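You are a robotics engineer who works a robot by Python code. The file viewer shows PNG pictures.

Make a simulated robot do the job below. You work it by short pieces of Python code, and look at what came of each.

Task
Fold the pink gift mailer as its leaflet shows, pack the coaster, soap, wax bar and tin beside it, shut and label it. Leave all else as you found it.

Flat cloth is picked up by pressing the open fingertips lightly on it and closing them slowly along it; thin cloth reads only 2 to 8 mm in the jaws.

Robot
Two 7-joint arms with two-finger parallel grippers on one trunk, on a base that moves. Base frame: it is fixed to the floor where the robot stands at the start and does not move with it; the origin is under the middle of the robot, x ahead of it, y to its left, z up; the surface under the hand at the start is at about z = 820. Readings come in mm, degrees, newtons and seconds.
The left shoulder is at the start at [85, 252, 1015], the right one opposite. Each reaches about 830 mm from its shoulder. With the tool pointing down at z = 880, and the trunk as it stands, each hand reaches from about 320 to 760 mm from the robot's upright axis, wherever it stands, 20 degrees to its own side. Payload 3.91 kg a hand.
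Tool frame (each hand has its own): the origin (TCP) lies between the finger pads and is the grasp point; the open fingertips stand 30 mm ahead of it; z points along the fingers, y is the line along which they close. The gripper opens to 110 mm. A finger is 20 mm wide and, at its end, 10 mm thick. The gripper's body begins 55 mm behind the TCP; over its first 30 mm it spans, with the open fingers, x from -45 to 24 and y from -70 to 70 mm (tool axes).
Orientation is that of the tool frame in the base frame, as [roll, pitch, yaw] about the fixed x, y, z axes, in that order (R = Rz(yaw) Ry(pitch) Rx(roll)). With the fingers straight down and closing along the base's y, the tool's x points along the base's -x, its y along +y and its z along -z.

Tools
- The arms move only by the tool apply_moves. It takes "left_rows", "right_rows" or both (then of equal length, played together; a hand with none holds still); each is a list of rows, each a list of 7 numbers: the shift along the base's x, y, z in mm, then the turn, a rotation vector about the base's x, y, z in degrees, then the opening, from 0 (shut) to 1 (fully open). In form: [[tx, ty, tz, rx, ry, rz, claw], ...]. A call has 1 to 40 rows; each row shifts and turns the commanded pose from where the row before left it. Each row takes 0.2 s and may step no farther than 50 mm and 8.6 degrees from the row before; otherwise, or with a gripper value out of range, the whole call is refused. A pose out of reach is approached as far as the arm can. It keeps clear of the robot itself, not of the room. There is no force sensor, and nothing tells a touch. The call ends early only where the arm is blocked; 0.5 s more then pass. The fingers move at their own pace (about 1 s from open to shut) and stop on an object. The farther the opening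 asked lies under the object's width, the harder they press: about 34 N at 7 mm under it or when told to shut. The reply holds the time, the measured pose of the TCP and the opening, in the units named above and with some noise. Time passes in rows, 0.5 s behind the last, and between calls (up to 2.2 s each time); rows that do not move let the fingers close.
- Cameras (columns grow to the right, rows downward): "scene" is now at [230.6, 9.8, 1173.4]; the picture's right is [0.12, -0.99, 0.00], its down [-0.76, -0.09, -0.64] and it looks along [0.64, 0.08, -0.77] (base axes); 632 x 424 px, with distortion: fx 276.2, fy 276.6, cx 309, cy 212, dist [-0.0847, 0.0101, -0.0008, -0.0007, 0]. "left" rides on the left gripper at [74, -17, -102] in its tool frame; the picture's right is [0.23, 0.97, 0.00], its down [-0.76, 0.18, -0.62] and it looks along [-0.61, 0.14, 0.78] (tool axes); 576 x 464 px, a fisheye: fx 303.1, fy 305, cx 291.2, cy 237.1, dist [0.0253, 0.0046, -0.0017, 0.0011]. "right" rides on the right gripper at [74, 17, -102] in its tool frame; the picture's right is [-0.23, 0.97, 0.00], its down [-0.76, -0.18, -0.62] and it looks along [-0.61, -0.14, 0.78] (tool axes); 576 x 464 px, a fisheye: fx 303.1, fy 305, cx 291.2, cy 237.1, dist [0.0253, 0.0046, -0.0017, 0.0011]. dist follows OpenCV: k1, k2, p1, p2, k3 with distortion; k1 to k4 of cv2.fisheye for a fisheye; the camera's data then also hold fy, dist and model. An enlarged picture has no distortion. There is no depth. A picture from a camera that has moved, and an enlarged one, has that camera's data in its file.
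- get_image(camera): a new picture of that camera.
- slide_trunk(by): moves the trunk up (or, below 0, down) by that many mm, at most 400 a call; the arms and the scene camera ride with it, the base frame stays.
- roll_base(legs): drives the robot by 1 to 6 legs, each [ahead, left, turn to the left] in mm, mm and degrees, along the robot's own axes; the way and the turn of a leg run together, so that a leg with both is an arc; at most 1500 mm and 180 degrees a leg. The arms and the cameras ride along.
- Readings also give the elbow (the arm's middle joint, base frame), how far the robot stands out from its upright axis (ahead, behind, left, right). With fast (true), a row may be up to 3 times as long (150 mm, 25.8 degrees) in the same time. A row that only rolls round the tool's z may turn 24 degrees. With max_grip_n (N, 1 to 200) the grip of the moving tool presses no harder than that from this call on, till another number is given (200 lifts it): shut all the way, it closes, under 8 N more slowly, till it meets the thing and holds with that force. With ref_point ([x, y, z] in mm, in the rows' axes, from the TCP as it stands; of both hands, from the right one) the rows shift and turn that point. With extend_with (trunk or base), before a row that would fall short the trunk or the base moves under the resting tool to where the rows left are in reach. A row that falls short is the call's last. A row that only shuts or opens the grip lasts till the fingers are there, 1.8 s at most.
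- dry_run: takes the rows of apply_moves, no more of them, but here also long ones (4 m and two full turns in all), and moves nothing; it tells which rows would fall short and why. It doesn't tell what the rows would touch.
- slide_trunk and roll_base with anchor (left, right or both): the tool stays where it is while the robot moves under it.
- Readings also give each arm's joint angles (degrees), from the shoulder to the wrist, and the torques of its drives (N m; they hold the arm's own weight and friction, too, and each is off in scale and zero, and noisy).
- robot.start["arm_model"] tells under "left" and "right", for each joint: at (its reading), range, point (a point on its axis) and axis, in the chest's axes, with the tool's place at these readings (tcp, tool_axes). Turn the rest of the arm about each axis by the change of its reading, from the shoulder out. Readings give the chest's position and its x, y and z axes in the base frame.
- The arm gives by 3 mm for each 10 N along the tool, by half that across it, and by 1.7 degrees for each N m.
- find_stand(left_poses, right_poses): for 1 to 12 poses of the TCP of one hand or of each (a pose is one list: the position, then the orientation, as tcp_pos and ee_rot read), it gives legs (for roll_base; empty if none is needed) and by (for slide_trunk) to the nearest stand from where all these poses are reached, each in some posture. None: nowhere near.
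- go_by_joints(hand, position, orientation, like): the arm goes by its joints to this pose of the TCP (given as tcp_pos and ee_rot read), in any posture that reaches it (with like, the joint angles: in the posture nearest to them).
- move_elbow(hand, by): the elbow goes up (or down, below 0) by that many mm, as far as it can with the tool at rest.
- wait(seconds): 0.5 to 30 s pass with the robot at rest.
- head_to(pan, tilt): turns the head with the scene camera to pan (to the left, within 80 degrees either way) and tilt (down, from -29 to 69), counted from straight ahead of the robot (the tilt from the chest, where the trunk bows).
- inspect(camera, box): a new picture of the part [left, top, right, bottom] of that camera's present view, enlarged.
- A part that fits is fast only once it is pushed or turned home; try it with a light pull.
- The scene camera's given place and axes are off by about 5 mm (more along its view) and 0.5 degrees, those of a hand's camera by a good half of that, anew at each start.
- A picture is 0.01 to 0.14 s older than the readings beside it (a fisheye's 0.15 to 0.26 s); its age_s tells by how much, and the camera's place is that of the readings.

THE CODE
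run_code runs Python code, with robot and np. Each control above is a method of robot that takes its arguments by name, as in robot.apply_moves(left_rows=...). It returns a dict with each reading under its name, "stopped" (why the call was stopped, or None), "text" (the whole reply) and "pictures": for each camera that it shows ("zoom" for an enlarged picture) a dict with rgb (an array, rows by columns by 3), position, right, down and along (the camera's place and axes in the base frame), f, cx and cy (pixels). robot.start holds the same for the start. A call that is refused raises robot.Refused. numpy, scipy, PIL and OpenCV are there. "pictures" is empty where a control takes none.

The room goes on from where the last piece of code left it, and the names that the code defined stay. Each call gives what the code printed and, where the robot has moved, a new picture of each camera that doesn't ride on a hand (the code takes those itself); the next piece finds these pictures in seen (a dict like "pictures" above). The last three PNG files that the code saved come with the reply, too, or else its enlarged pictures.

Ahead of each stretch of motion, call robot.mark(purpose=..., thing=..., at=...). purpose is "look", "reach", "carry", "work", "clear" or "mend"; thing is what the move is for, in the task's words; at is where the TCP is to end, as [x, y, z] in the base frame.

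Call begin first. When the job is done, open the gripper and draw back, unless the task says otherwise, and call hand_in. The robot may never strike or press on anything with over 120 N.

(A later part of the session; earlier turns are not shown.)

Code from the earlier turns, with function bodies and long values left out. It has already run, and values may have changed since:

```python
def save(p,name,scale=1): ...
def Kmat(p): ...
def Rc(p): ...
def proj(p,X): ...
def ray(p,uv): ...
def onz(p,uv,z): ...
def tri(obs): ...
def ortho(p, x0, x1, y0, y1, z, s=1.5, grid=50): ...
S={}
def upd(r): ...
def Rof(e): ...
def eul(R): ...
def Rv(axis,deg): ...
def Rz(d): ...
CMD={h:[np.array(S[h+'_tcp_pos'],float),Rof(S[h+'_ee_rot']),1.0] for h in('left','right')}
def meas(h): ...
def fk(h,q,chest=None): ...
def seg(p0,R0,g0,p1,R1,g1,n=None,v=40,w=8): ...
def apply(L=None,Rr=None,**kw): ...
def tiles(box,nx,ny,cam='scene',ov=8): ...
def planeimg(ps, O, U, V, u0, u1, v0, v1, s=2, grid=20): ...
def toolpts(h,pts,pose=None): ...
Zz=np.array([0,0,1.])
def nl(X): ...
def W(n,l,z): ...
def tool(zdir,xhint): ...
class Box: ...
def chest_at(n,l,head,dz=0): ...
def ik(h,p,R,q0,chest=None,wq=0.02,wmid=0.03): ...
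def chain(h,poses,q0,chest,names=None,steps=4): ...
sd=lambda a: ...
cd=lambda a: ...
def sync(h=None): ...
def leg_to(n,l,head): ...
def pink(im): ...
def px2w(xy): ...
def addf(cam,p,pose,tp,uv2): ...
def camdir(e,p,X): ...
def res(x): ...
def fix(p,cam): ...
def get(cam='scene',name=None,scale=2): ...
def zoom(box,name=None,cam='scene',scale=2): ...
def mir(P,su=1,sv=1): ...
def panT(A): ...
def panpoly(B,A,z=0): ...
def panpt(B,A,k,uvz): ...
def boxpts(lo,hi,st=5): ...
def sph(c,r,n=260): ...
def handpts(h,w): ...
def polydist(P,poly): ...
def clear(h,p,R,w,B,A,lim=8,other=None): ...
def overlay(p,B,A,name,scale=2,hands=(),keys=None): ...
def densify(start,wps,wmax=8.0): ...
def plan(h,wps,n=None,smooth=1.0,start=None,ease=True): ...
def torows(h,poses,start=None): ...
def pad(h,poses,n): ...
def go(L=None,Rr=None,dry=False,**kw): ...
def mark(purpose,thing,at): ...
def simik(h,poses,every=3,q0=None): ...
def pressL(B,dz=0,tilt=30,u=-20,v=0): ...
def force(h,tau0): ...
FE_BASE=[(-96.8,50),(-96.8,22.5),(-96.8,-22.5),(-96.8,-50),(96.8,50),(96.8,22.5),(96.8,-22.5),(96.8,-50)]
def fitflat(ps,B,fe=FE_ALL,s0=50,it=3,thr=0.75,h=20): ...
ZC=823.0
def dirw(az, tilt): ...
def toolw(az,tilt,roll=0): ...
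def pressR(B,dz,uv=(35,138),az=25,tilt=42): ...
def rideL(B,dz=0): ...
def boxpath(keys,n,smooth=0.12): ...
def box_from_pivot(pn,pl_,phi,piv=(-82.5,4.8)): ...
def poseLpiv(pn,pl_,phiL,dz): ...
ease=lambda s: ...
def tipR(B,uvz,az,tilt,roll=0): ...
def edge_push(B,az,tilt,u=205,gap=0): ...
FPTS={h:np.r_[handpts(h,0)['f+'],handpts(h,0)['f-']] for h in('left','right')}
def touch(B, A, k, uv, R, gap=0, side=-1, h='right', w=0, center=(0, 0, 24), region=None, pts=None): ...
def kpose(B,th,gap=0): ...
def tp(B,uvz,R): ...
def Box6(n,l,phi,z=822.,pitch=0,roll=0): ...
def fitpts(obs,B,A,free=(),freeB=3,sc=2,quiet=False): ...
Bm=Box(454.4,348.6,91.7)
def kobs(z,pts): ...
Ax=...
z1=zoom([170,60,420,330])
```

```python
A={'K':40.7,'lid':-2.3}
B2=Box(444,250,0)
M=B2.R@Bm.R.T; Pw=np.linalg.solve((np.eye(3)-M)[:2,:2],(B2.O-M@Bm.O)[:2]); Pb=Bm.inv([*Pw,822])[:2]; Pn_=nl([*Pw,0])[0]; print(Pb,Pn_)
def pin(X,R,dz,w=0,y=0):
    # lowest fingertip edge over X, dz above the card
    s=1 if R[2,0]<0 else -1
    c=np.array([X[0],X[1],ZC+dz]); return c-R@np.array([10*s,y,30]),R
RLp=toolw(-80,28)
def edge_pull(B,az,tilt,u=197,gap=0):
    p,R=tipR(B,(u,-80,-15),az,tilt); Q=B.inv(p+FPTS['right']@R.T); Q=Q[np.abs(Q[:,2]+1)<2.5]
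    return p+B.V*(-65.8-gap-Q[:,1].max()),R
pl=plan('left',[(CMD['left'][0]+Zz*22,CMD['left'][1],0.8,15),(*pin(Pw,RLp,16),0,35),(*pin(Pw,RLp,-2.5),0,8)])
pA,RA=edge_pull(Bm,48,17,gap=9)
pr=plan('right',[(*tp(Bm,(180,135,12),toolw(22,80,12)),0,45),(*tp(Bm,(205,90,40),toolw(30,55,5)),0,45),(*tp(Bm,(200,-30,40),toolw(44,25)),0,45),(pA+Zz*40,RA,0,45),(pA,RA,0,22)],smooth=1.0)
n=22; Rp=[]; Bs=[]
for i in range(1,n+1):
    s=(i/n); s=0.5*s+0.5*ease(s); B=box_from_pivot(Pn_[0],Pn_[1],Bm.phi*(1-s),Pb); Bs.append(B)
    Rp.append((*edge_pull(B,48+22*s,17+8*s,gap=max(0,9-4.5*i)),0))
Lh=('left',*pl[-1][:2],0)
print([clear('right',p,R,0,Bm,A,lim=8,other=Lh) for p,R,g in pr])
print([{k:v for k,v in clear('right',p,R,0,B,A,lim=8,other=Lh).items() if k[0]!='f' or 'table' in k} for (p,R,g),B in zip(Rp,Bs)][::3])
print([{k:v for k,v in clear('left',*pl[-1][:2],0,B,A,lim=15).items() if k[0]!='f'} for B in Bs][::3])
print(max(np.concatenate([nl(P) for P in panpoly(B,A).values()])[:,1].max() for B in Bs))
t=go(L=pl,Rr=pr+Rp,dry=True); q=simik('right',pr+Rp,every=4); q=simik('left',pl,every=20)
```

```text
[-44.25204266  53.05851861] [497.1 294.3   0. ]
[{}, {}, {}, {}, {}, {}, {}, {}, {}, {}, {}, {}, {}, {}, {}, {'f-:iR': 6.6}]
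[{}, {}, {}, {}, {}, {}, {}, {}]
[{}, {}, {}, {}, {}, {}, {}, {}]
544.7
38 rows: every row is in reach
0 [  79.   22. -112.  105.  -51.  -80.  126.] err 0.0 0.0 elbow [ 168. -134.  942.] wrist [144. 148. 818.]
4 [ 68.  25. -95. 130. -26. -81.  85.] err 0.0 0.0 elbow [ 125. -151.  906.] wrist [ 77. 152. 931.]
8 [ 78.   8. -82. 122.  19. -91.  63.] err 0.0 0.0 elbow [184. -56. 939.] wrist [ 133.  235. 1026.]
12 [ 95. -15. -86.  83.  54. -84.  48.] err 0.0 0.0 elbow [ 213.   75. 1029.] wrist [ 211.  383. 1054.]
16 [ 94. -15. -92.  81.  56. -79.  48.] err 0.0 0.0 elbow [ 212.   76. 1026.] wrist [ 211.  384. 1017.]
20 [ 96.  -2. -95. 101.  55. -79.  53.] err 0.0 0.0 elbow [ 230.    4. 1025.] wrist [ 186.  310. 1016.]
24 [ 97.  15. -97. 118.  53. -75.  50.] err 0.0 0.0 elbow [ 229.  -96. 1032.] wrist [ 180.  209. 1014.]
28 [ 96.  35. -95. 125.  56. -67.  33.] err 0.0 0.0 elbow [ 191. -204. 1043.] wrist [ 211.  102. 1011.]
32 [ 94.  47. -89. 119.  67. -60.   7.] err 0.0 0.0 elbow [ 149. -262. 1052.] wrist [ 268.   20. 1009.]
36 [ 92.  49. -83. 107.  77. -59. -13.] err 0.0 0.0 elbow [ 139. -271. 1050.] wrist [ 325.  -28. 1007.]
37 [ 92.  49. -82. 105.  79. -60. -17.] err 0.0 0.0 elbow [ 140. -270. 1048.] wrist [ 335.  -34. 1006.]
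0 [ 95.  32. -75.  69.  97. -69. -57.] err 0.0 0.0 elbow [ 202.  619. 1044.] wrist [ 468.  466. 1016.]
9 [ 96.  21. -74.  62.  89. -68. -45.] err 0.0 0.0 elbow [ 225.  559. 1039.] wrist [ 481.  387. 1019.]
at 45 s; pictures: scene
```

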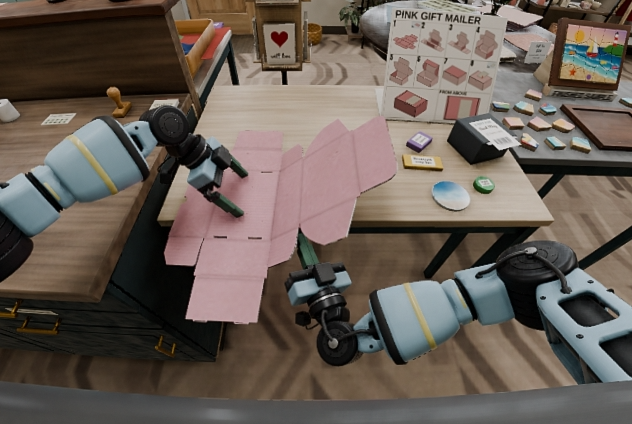

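```python
mark("reach","pink gift mailer, pivot on the base and edge of the side wall",pA)
r=go(L=pl,Rr=pr)
mark("work","pink gift mailer: swing its front toward the robot",Rp[-1][0])
r=go(Rr=Rp[:13])
z=zoom([150,70,420,300]); overlay(z,Bs[12],A,'a.png',hands=['left','right'])
```

```text
left tcp [573.2  83.  855.1] rot [-179.8, 27.9, 77.2] w 0.3 err [-0.2 -0.8  3.4] 0.2 q [99.0, 21.7, -80.1, 62.6, 93.7, -64.9, -44.8]
right tcp [405.7 307.7 835.9] rot [179.9, 16.9, -155.0] w 0.0 err [ 0.4 -0.   0.2] 0.2 q [98.6, -17.8, -95.6, 75.7, 61.0, -74.4, 49.1]
left tcp [573.5  82.7 855.1] rot [-180.0, 28.2, 77.2] w 0.3 err [ 0.1 -1.1  3.4] 0.2 q [98.9, 21.8, -80.0, 62.7, 93.7, -64.6, -44.9]
right tcp [289.7  55.3 835.3] rot [-179.9, 21.7, -141.5] w 0.0 err [ 0.1 -0.9  0.5] 0.3 q [103.2, 34.2, -102.1, 125.3, 56.6, -63.0, 36.7]
at 53 s; pictures: scene, a.png
```

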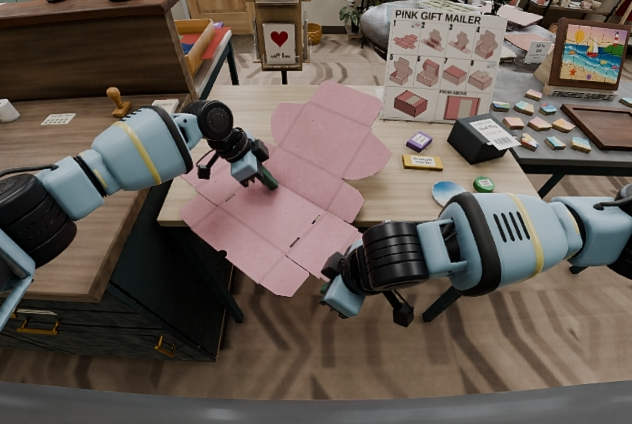

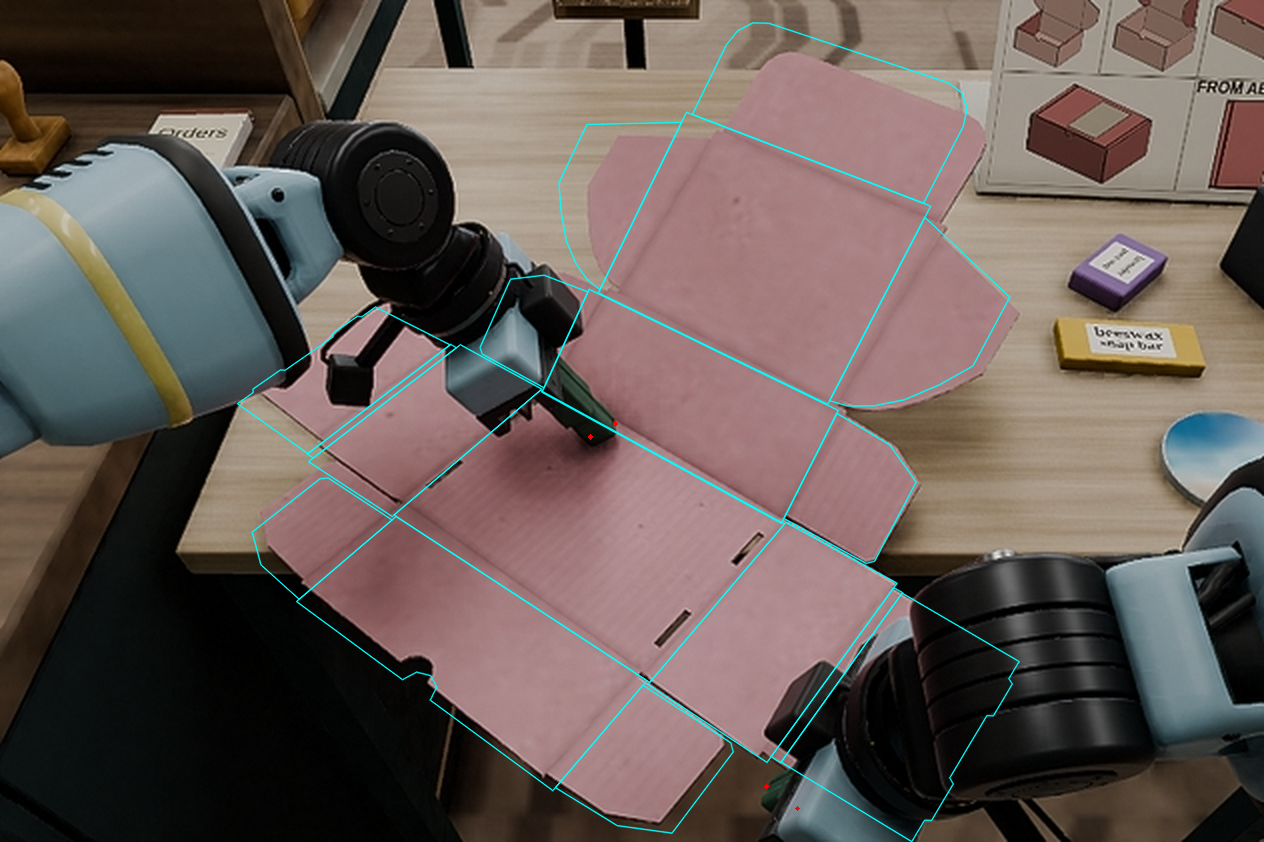

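```python
FE_FRONT=FE_BASE+[(-102,-70),(102,-70),(0,-140),(-182,-70),(183,-71),(164,-131),(-164,-130),(101,-147),(164,-73),(-266,-63),(266,63),(266,-63)]
Bc=fitflat(z,Bs[12],fe=FE_FRONT,s0=26)
Bx,A=fitpts(kobs(z,[('K',(93,149),(843,411)),('K',(165,130),(919,487)),('lid',(162.5,251),(1019,313)),('lid',(93,283),(946,229)),('lid',(-162.5,251),(619,137))]),Bc,A,free=['K','lid'],freeB=0)
Pb2=Bc.inv([*Pw,822])[:2]; tgt=nl(B2.p(*Pb2,0))[0]; print(Pb2,tgt,Pn_)
n=10; Rp=[];Lp=[]
for i in range(1,n+1):
    s=ease(i/n); pn=Pn_+(tgt-Pn_)*s*1.3; B=box_from_pivot(pn[0],pn[1],Bc.phi*(1-s)-1*s,Pb2)
    Rp.append((*edge_pull(B,61.5+8.5*s,22+3*s),0)); Lp.append((*pin(W(*pn),RLp,-2.5),0))
print(np.round(torows('right',Rp)[0],1))
r=go(L=Lp,Rr=Rp)
z=zoom([150,70,420,300]); Bc=fitflat(z,B2,fe=FE_FRONT,s0=30); overlay(z,Bc,A,'a.png',hands=['left','right'])
```

```text
Box(434.5,287.9,37.71,822.0) n 13 inl 6 med 1.61
Box(434.5,287.9,37.71,822.0) pitch 0.0 roll 0.0 {'K': 27.0, 'lid': 8.0} res [2.2 1.4 1.5 1.1 0.3]
[-43.28694214  45.60874189] [489.6 293.3 822. ] [497.1 294.3   0. ]
[ 3.9 -0.2 -0.   0.1 -0.1  0.3  0. ]
left tcp [562.6  88.  854.6] rot [179.9, 28.1, 77.3] w 0.3 err [-1.4  1.6  2.9] 0.2 q [98.4, 23.6, -80.2, 66.7, 92.7, -64.1, -42.4]
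right tcp [ 350.2 -103.8  835.7] rot [-179.9, 24.7, -132.8] w 0.0 err [-0.8  1.8  1.5] 0.3 q [106.5, 49.1, -101.1, 105.1, 85.2, -49.9, -15.0]
Box(448.4,252.2,2.51,822.0) n 17 inl 10 med 1.27
at 55 s; pictures: scene, a.png
```

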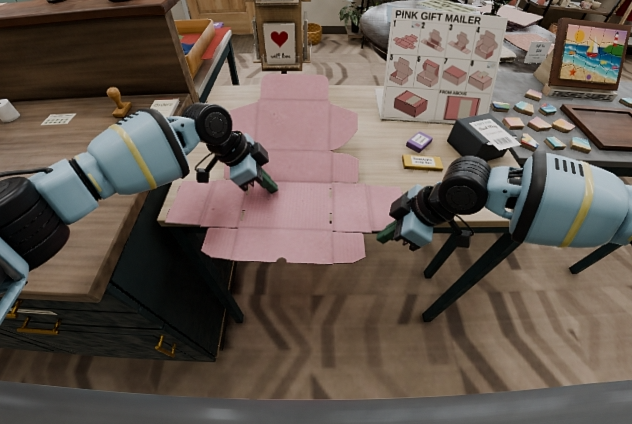

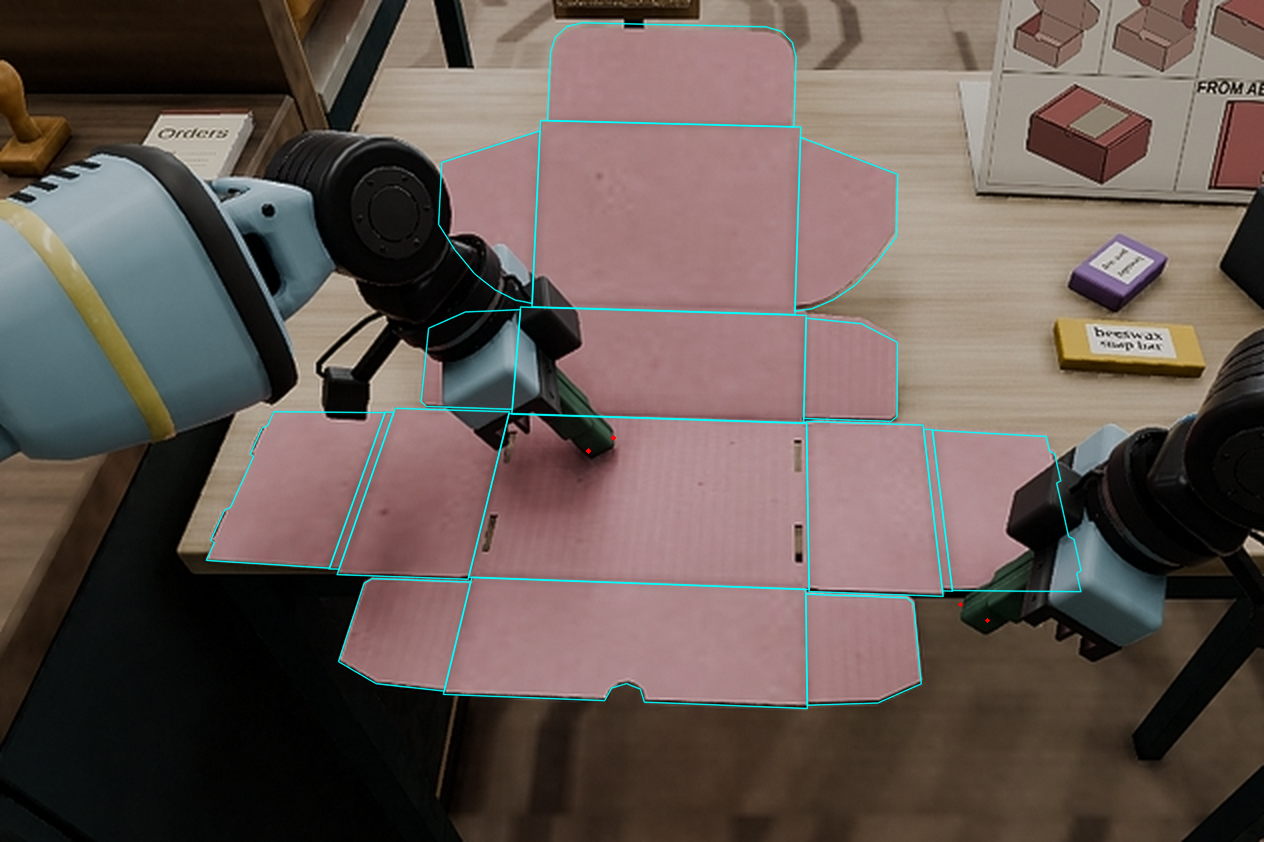

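```python
zr=get('right'); overlay(zr,Bc,A,'a.png',hands=['right'])
zl=get('left'); overlay(zl,Bc,A,'b.png',hands=['left'])
z2=zoom([280,65,400,195]); overlay(z2,Bc,{'K':36,'lid':-2},'c.png')
```

```text
at 55 s; pictures: a.png, b.png, c.png
```

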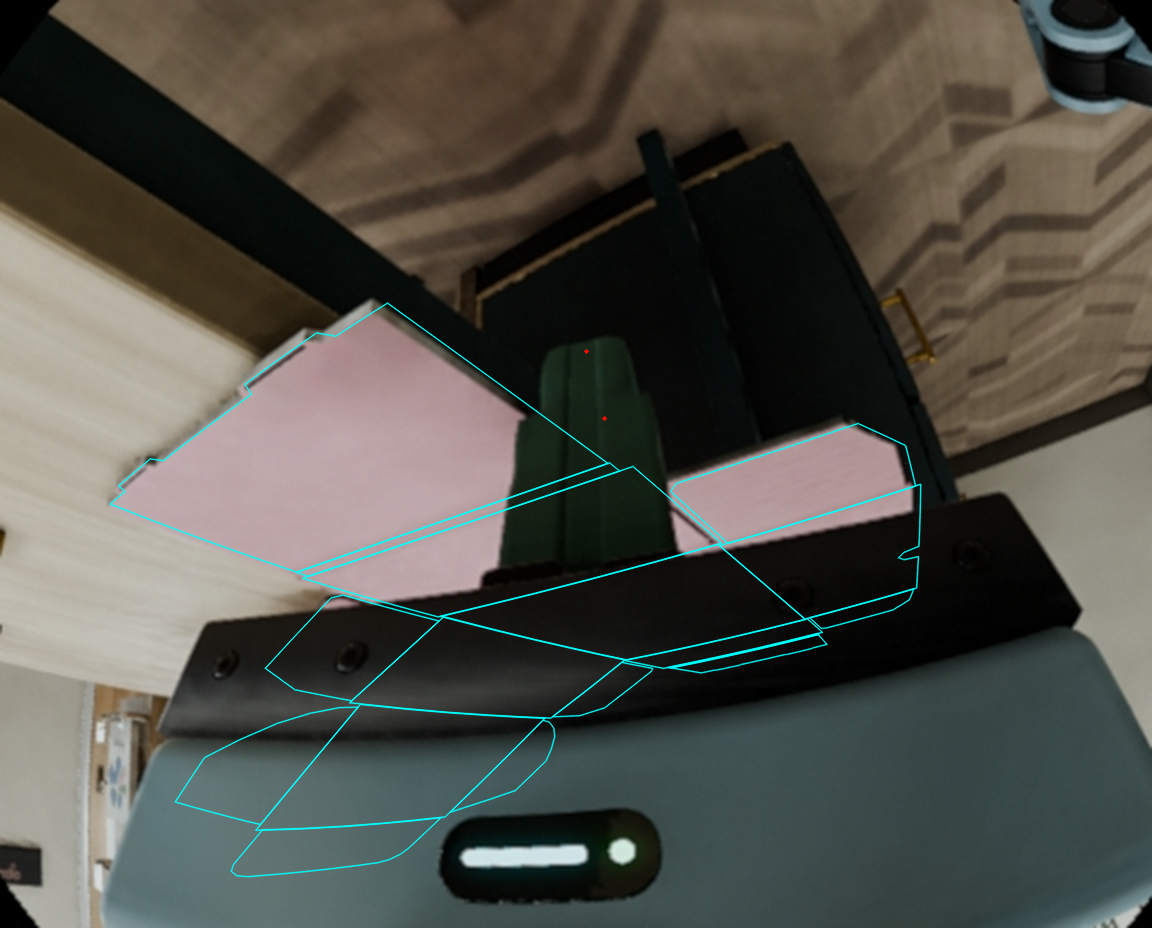

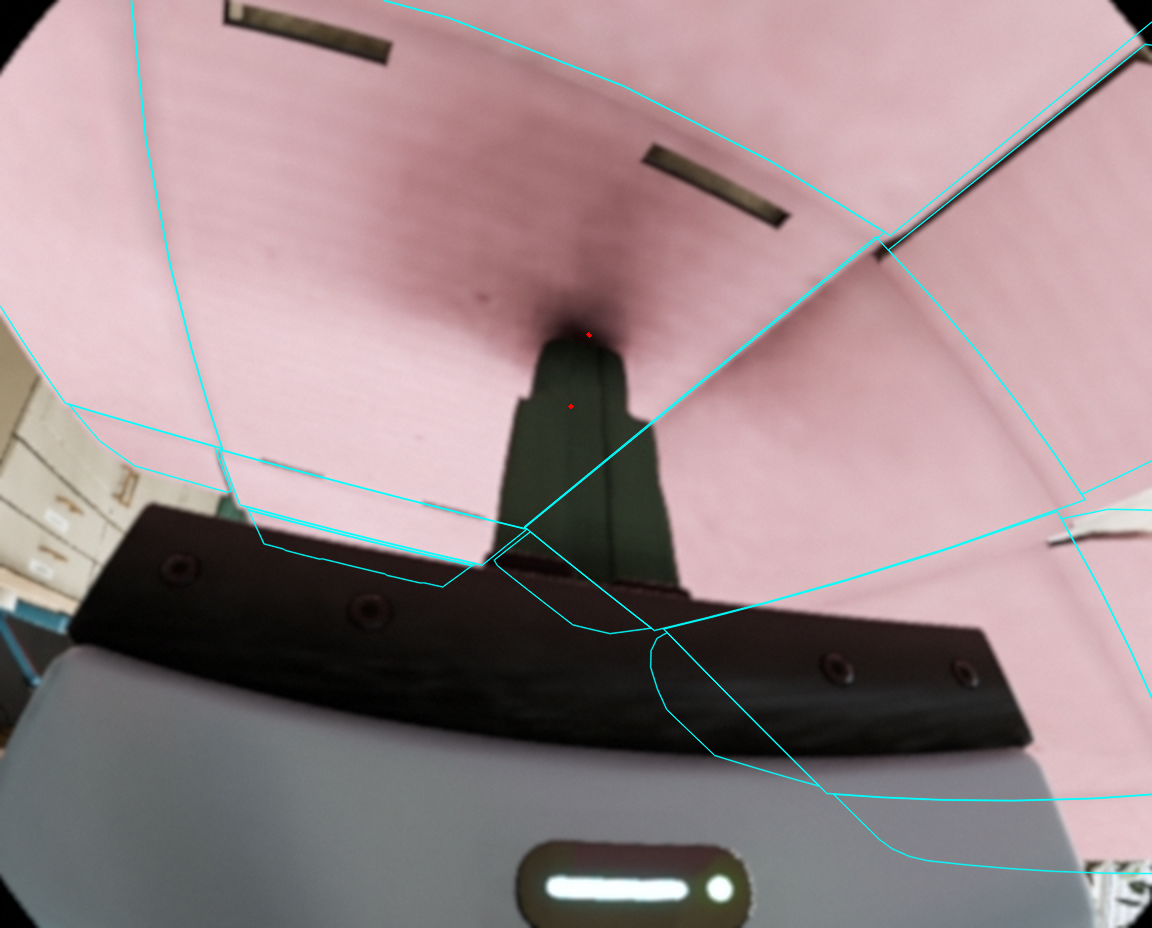

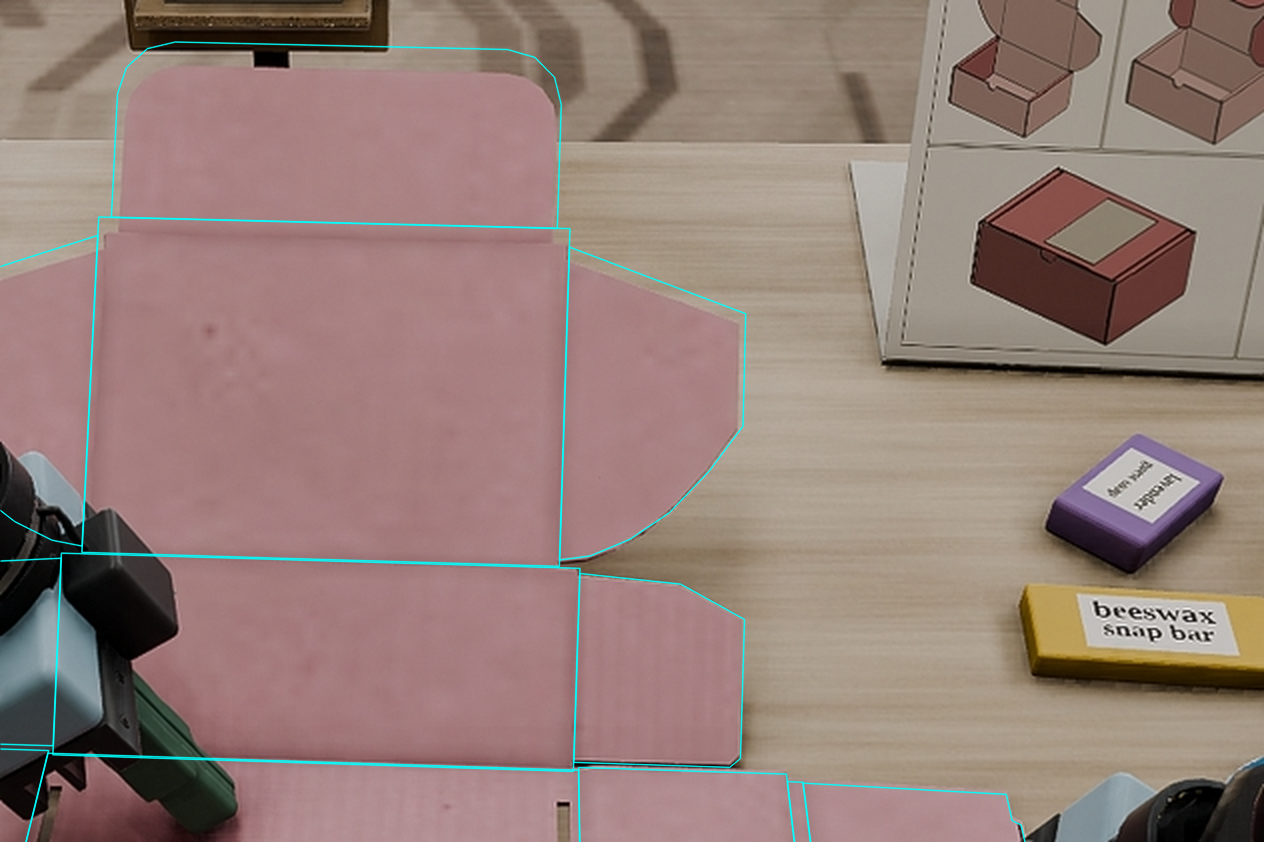

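```python
Bx,A=fitpts(kobs(z2,[('K',(93,149),(560,566)),('K',(165,130),(743,621)),('lid',(162.5,251),(739,323)),('lid',(93,283),(568,246)),('lid',(-93,283),(105,235))])+kobs(zl,[('K',(-93,150),(1048,541)),('base',(-101.5,70.5),(878,256)),('base',(-99,50.5),(789,215)),('base',(-99,-22.5),(392,44))])+kobs(z,[('base',(102,-70),(807,590)),('base',(-266,-63.5),(208,559)),('base',(165,-130),(920,682))]),Bc,A,free=['K','lid'],freeB=3)
print(clear('left',*meas('left'),0,Bx,A,lim=15))
```

```text
Box(449.0,251.1,2.40,822.0) pitch 0.0 roll 0.0 {'K': 32.7, 'lid': -2.5} res [0.3 0.8 1.4 0.4 0.8 1.9 2.6 2.4 2.2 1.3 0.5 1.6]
{'f+:base': 1.4, 'f+:table': 3.1, 'f-:base': 1.4, 'f-:table': 3.1}
at 55 s; pictures: none, as the robot has not moved
```

```python
Bc=Box(449,251.3,2.4)
for zz in(0,150,250): print(zz,nl(onz(zr,np.array([[1045,95],[1130,108],[1025,20]])/2,zz)))
print('leg',nl(onz(zr,np.array([[650,135]])/2,0)),'cab foot',nl(onz(zr,np.array([[738,132]])/2,0)))
def bdir(B,az,tilt): # az in the box frame: 0=+v, 90=-u (left)
    return B.d(-sd(az)*sd(tilt),cd(az)*sd(tilt),-cd(tilt))
def btool(B,az,tilt,roll=0): return tool(bdir(B,az,tilt),bdir(B,az,tilt-90))@Rz(roll)
def kpose2(B,th,gap=0):
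    az=np.interp(th,[30,70,110,170],[97,100,100,90]); tilt=np.interp(th,[30,60,90,130,170],[80,66,55,48,42]); ro=np.interp(th,[30,70,110],[RO0,RO1,0])
    r=np.interp(th,[30,80,120,170],[62,68,59,56])
    return touch(B,{'K':th},'K',(np.interp(th,[30,90,170],[94,88,75]),69+r),btool(B,az,tilt,ro),gap)
for RO0,RO1 in((-60,-40),(60,40),(-90,-60),(-120,-90)):
  print(RO0)
  for th in(33,50,70,90,110,130,150,170):
    p,R=kpose2(Bc,th); c=clear('right',p,R,0,Bc,{'K':th},lim=10); print('  ',th,Bc.inv(p+30*R[:,2]).round(0),nl(p-190*R[:,2])[0].round(0),{k:v for k,v in c.items() if k[0]!='f' or 'table' in k})
```

```text
0 [[-301.2  773.9    0. ]
 [-530.6  881.     0. ]
 [-263.5  593.5    0. ]]
150 [[-198.5  634.3  150. ]
 [-389.4  723.3  150. ]
 [-167.1  484.1  150. ]]
250 [[-130.   541.1  250. ]
 [-295.3  618.3  250. ]
 [-102.8  411.1  250. ]]
leg [[435.6 520.7   0. ]] cab foot [[301.9 595.    0. ]]
-60
   33 [ 88. 129.  19.] [592. -57. 885.] {'f+:table': 7.6, 'body:eKR': 8.7, 'body:dR': 0.0, 'body:table': -12.6, 'body:apron': 2.4, 'cam:table': -12.6, 'cam:apron': -13.2, 'wrist:table': 2.7}
   50 [ 86. 119.  39.] [586. -46. 933.] {'body:dR': 0.9, 'cam:table': -5.8}
   70 [ 85. 105.  54.] [576. -31. 978.] {'body:dR': 0.0}
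   90 [83. 84. 61.] [ 553.  -14. 1010.] {'body:dR': 0.0}
   110 [80. 60. 58.] [ 529.   -2. 1017.] {'body:dR': 0.0}
   130 [77. 43. 50.] [ 501.   10. 1019.] {'body:dR': 4.9}
   150 [74. 27. 37.] [ 475.   21. 1014.] {}
   170 [71. 16. 18.] [ 456.   33. 1003.] {}
60
   33 [ 88. 127.  22.] [590. -57. 888.] {'body:eKR': 8.8, 'body:dR': 9.7, 'body:table': -12.5, 'body:apron': 5.1, 'cam:iR': 0.0, 'cam:table': -4.0, 'wrist:table': 5.3}
   50 [ 86. 120.  38.] [587. -46. 933.] {'body:dR': 0.0}
   70 [ 85. 104.  54.] [575. -31. 979.] {'body:dR': 0.0}
   90 [83. 82. 61.] [ 551.  -14. 1010.] {'body:dR': 0.0}
   110 [80. 60. 58.] [ 529.   -2. 1017.] {'body:dR': 0.0}
   130 [77. 43. 50.] [ 501.   10. 1019.] {'body:dR': 4.9}
   150 [74. 27. 37.] [ 475.   21. 1014.] {}
   170 [71. 16. 18.] [ 456.   33. 1003.] {}
-90
   33 [ 88. 129.  19.] [592. -57. 884.] {'body:eKR': 8.5, 'body:table': -12.6, 'body:apron': 4.9, 'cam:table': -2.8, 'wrist:table': 2.2}
   50 [ 86. 121.  36.] [589. -46. 931.] {'body:dR': 0.0, 'body:table': 7.6}
   70 [ 85. 102.  55.] [574. -31. 979.] {'body:dR': 0.0}
   90 [83. 84. 61.] [ 553.  -14. 1010.] {'body:dR': 0.0}
   110 [80. 60. 58.] [ 529.   -2. 1017.] {'body:dR': 0.0}
   130 [77. 43. 50.] [ 501.   10. 1019.] {'body:dR': 4.9}
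   150 [74. 27. 37.] [ 475.   21. 1014.] {}
   170 [71. 16. 18.] [ 456.   33. 1003.] {}
-120
   33 [ 88. 127.  22.] [591. -57. 887.] {'body:eKR': 8.8, 'body:table': -12.5, 'body:apron': 4.2, 'wrist:table': 4.9}
   50 [ 86. 122.  36.] [589. -46. 931.] {'body:dR': 1.7, 'body:table': 7.4}
   70 [ 85. 104.  54.] [575. -31. 978.] {'body:dR': 0.0}
   90 [83. 84. 61.] [ 553.  -14. 1010.] {'body:dR': 0.0}
   110 [80. 60. 58.] [ 529.   -2. 1017.] {'body:dR': 0.0}
   130 [77. 43. 50.] [ 501.   10. 1019.] {'body:dR': 4.9}
   150 [74. 27. 37.] [ 475.   21. 1014.] {}
   170 [71. 16. 18.] [ 456.   33. 1003.] {}
at 55 s; pictures: none, as the robot has not moved
```

```python
A={'K':32.7,'lid':-2.5}
def fpose(B,th,gap=0):
    az=np.interp(th,[0,60,120,170],[42,45,52,60]); tilt=np.interp(th,[0,30,90,130,170],[84,74,58,45,36])
    r=np.interp(th,[0,30,90,170],[62,65,60,56])
    return touch(B,{'F':th},'F',(58,-69-r),btool(B,az,tilt,0),gap)
RLv=btool(Bc,-80,6); XL=Bc.p(-38,24,0)
pLv=pin(XL,RLv,0)
for th in(0,15,30,50,70,90,110,130,150,168):
    p,R=fpose(Bc,th); AA=dict(A,F=th); c=clear('right',p,R,0,Bc,AA,lim=10,other=('left',*pLv,0)); print(th,Bc.inv(p+30*R[:,2]).round(0),{k:v for k,v in c.items() if k[0]!='f' or 'table' in k},{k:v for k,v in clear('left',*pLv,0,Bc,AA,lim=10).items() if 'base' not in k and 'table' not in k})
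pl=plan('left',[(CMD['left'][0]+Zz*13,CMD['left'][1],0,12),(*pin(XL,RLv,9),0,25),(*pin(XL,RLv,-8),0,7)],smooth=0.8)
pf,Rf=fpose(Bc,0,12)
pr=plan('right',[(*tp(Bc,(205,-105,-17),btool(Bc,66,32)),0,30),(*tp(Bc,(195,-165,-30),btool(Bc,52,62)),0,45),(*tp(Bc,(110,-185,-32),btool(Bc,44,80)),0,45),(pf,Rf,0,28)],smooth=1.0)
print([clear('right',p,R,0,Bc,A,lim=8) for p,R,g in pr])
up=plan('right',[(*fpose(Bc,th),0,13) for th in (0,15,30,50,70,90,110,130,150,168)],start=pr[-1],smooth=0.7)
t=go(L=pl,Rr=pr+up,dry=True); q=simik('right',pr+up,every=5)
```

```text
0 [  54. -127.  -16.] {} {}
15 [  54. -129.    2.] {} {}
30 [  54. -128.   18.] {} {}
50 [  54. -118.   35.] {} {}
70 [  54. -102.   49.] {} {}
90 [ 54. -81.  56.] {} {}
110 [ 54. -58.  55.] {} {}
130 [ 55. -39.  48.] {} {}
150 [ 55. -24.  35.] {} {'f-:F': 9.7}
168 [ 55. -15.  18.] {} {'f-:F': 5.4}
[{'f-:iR': 3.2}, {}, {}, {}, {}, {}, {}, {}, {}, {}, {}, {}, {}]
31 rows: every row is in reach
0 [103.  51. -98. 107.  82. -49. -13.] err 0.0 0.0 elbow [ 145. -277. 1087.] wrist [ 325.  -41. 1003.]
5 [ 53.  65. -67. 127.  22. -20.  30.] err 0.0 0.0 elbow [   4. -327. 1001.] wrist [165. -81. 908.]
10 [ 20.  27. -41. 115. -13. -11.  30.] err 0.0 0.0 elbow [ -88. -172.  838.] wrist [132.  43. 821.]
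15 [ 28.  27. -45. 119.  -9. -22.  30.] err 0.0 0.0 elbow [ -48. -171.  838.] wrist [153.  63. 860.]
20 [ 49.  32. -51. 126.  15. -49.  26.] err 0.0 0.0 elbow [  50. -194.  878.] wrist [196.  65. 961.]
25 [ 69.  30. -55. 114.  41. -61.  16.] err 0.0 0.0 elbow [ 135. -184.  934.] wrist [ 285.   72. 1018.]
30 [ 80.  26. -62.  96.  58. -65.   1.] err 0.0 0.0 elbow [ 180. -158.  971.] wrist [ 361.   87. 1018.]
at 55 s; pictures: scene
```

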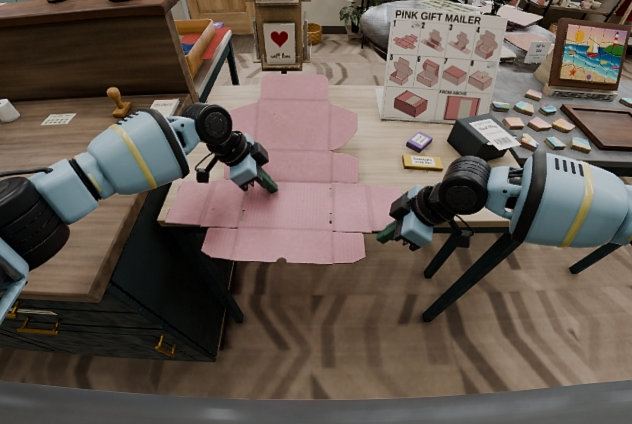

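```python
mark("reach","pink gift mailer, under the front wall",pf)
r=go(L=pl,Rr=pr)
mark("work","pink gift mailer: raise the front wall and crease it",fpose(Bc,165)[0])
r=go(Rr=plan('right',[(*fpose(Bc,th),0,13) for th in (0,15,30,50,70,90,110)],smooth=0.7))
z=zoom([150,70,420,300]); overlay(z,Bc,dict(A,F=108),'a.png',hands=['left','right'])
print(S['left_joint torques'],S['right_joint torques'])
```

```text
left tcp [547.7  76.1 853. ] rot [179.4, 5.8, 74.9] w 0.3 err [0.3 0.8 7.1] 0.6 q [105.3, 12.6, -89.2, 60.5, 84.3, -78.4, -34.3]
right tcp [344.4  53.6 798.1] rot [177.7, 83.6, -165.2] w 0.0 err [-0.8 -0.5  1. ] 0.6 q [29.8, 28.7, -50.0, 111.3, -40.4, -15.1, 62.2]
left tcp [548.9  74.6 853.4] rot [179.2, 6.0, 74.8] w 0.3 err [ 1.5 -0.7  7.5] 0.8 q [105.4, 12.6, -89.1, 60.6, 84.2, -78.1, -34.2]
right tcp [411.9  23.7 896.5] rot [179.4, 51.3, -154.6] w 0.0 err [-2.3  0.5  0.5] 0.5 q [84.1, 37.6, -75.8, 116.1, 39.0, -49.6, 34.1]
[12.41, -1.23, 2.97, 1.87, 0.53, -0.18, -0.06] [17.75, 1.96, 8.96, 2.71, -0.82, 0.91, -0.32]
at 61 s; pictures: scene, a.png
```

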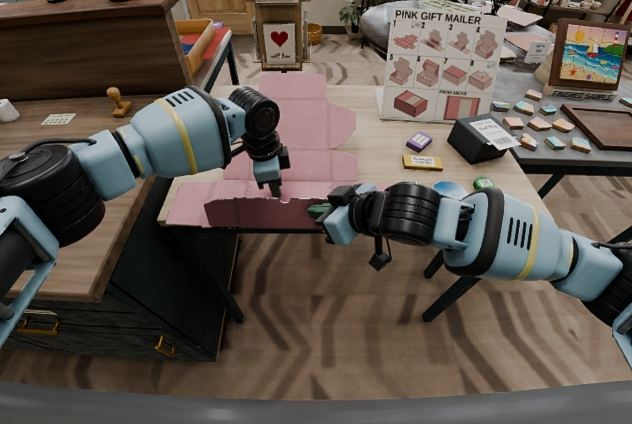

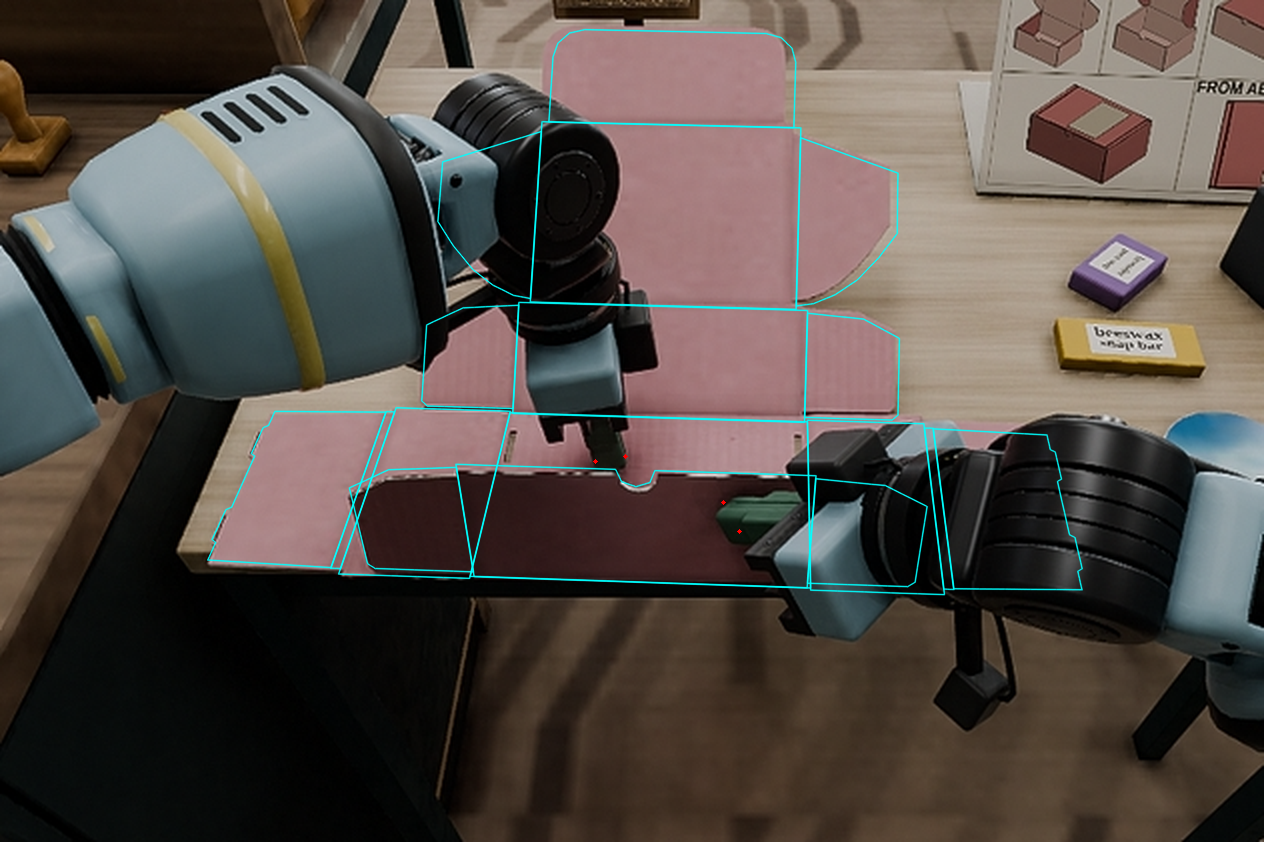

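```python
Bc=Box(450,251.3,1.3)
r=go(Rr=plan('right',[(*fpose(Bc,th),0,13) for th in (130,150,166)],smooth=0.7))
z=zoom([200,150,400,283]); overlay(z,Bc,dict(A,F=163),'a.png',hands=['left','right'])
zl=get('left'); overlay(zl,Bc,dict(A,F=163),'b.png',hands=['left'])
print(S['left_joint torques'],S['right_joint torques'])
```

```text
left tcp [548.1  74.6 853.8] rot [179.2, 6.0, 74.8] w 0.3 err [ 0.7 -0.7  7.9] 0.8 q [105.3, 12.5, -89.1, 60.2, 84.3, -78.1, -34.5]
right tcp [456.2   7.  878.7] rot [179.5, 37.3, -144.9] w 0.0 err [-4.5  3.8 12.3] 0.6 q [95.7, 30.5, -82.0, 96.7, 67.5, -52.6, 8.5]
[12.6, -1.95, 2.89, 2.42, 0.84, -0.66, 0.08] [12.58, 4.2, 3.22, -3.84, -1.8, -0.64, -0.38]
at 64 s; pictures: scene, a.png, b.png
```

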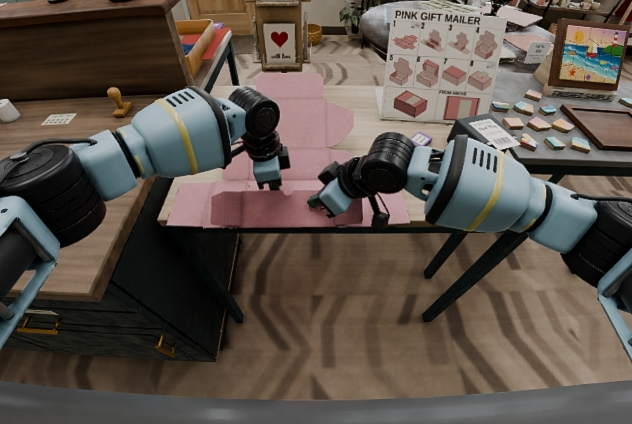

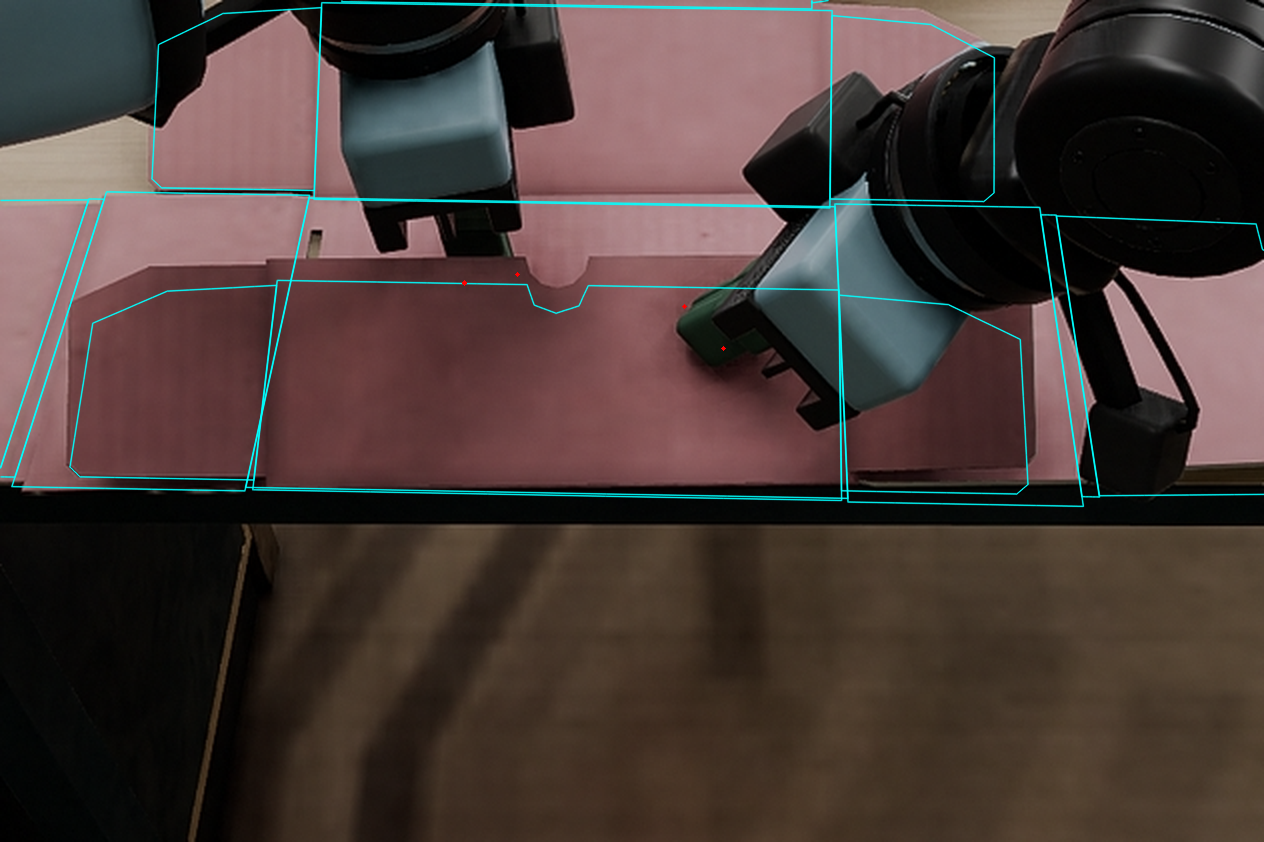

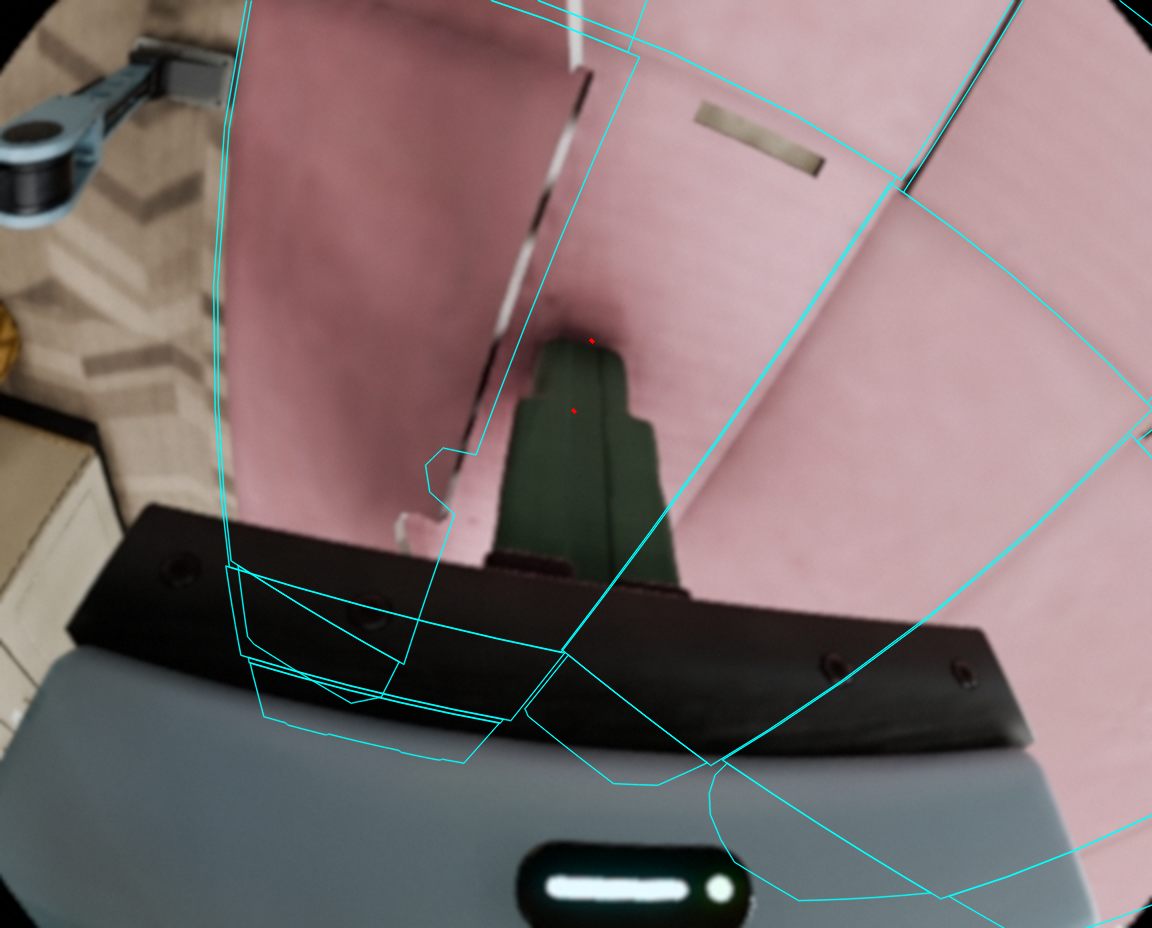

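```python
Bx,Ax=fitpts(kobs(z,[('F',(-101,-148),(267,259)),('F',(-11,-148),(526,257)),('F',(11,-148),(589,257)),('F',(-140,-143),(150,267)),('F',(-165,-130),(72,301)),('base',(-96.8,50.5),(317,230)),('base',(-183,70.5),(104,193))])+kobs(zl,[('F',(-101,-148),(588,70)),('base',(-101.5,70.5),(905,190)),('base',(-99,50.5),(826,160)),('base',(-99,22.5),(703,101))]),Bc,dict(A,F=150),free=['F'],freeB=3)
Bc=Box(Bx.n,Bx.l,Bx.phi)
mark("clear","pink gift mailer, front wall",fpose(Bc,40)[0])
r=go(Rr=plan('right',[(*fpose(Bc,th),0,15) for th in (140,120,100,80,60,40)],smooth=0.7))
z=zoom([200,150,400,283]); overlay(z,Bc,dict(A,F=70),'a.png',hands=['left','right'])
zl=get('left'); overlay(zl,Bc,dict(A,F=70),'b.png',hands=['left'])
```

```text
Box(453.8,249.7,0.20,822.0) pitch 0.0 roll 0.0 {'K': 32.7, 'lid': -2.5, 'F': 145.3} res [1.3 0.4 0.3 1.2 3.1 1.  1.3 1.5 0.4 0.6 1.2]
left tcp [548.3  74.4 853.8] rot [179.5, 5.8, 74.9] w 0.3 err [ 0.9 -0.9  7.9] 0.6 q [105.3, 12.4, -89.1, 60.2, 84.5, -78.5, -34.4]
right tcp [353.8  42.5 858.5] rot [-179.9, 71.1, -159.3] w 0.0 err [ 0.4 -0.3  0.2] 0.5 q [54.8, 40.5, -66.5, 124.1, -5.0, -36.6, 50.3]
at 67 s; pictures: scene, a.png, b.png
```

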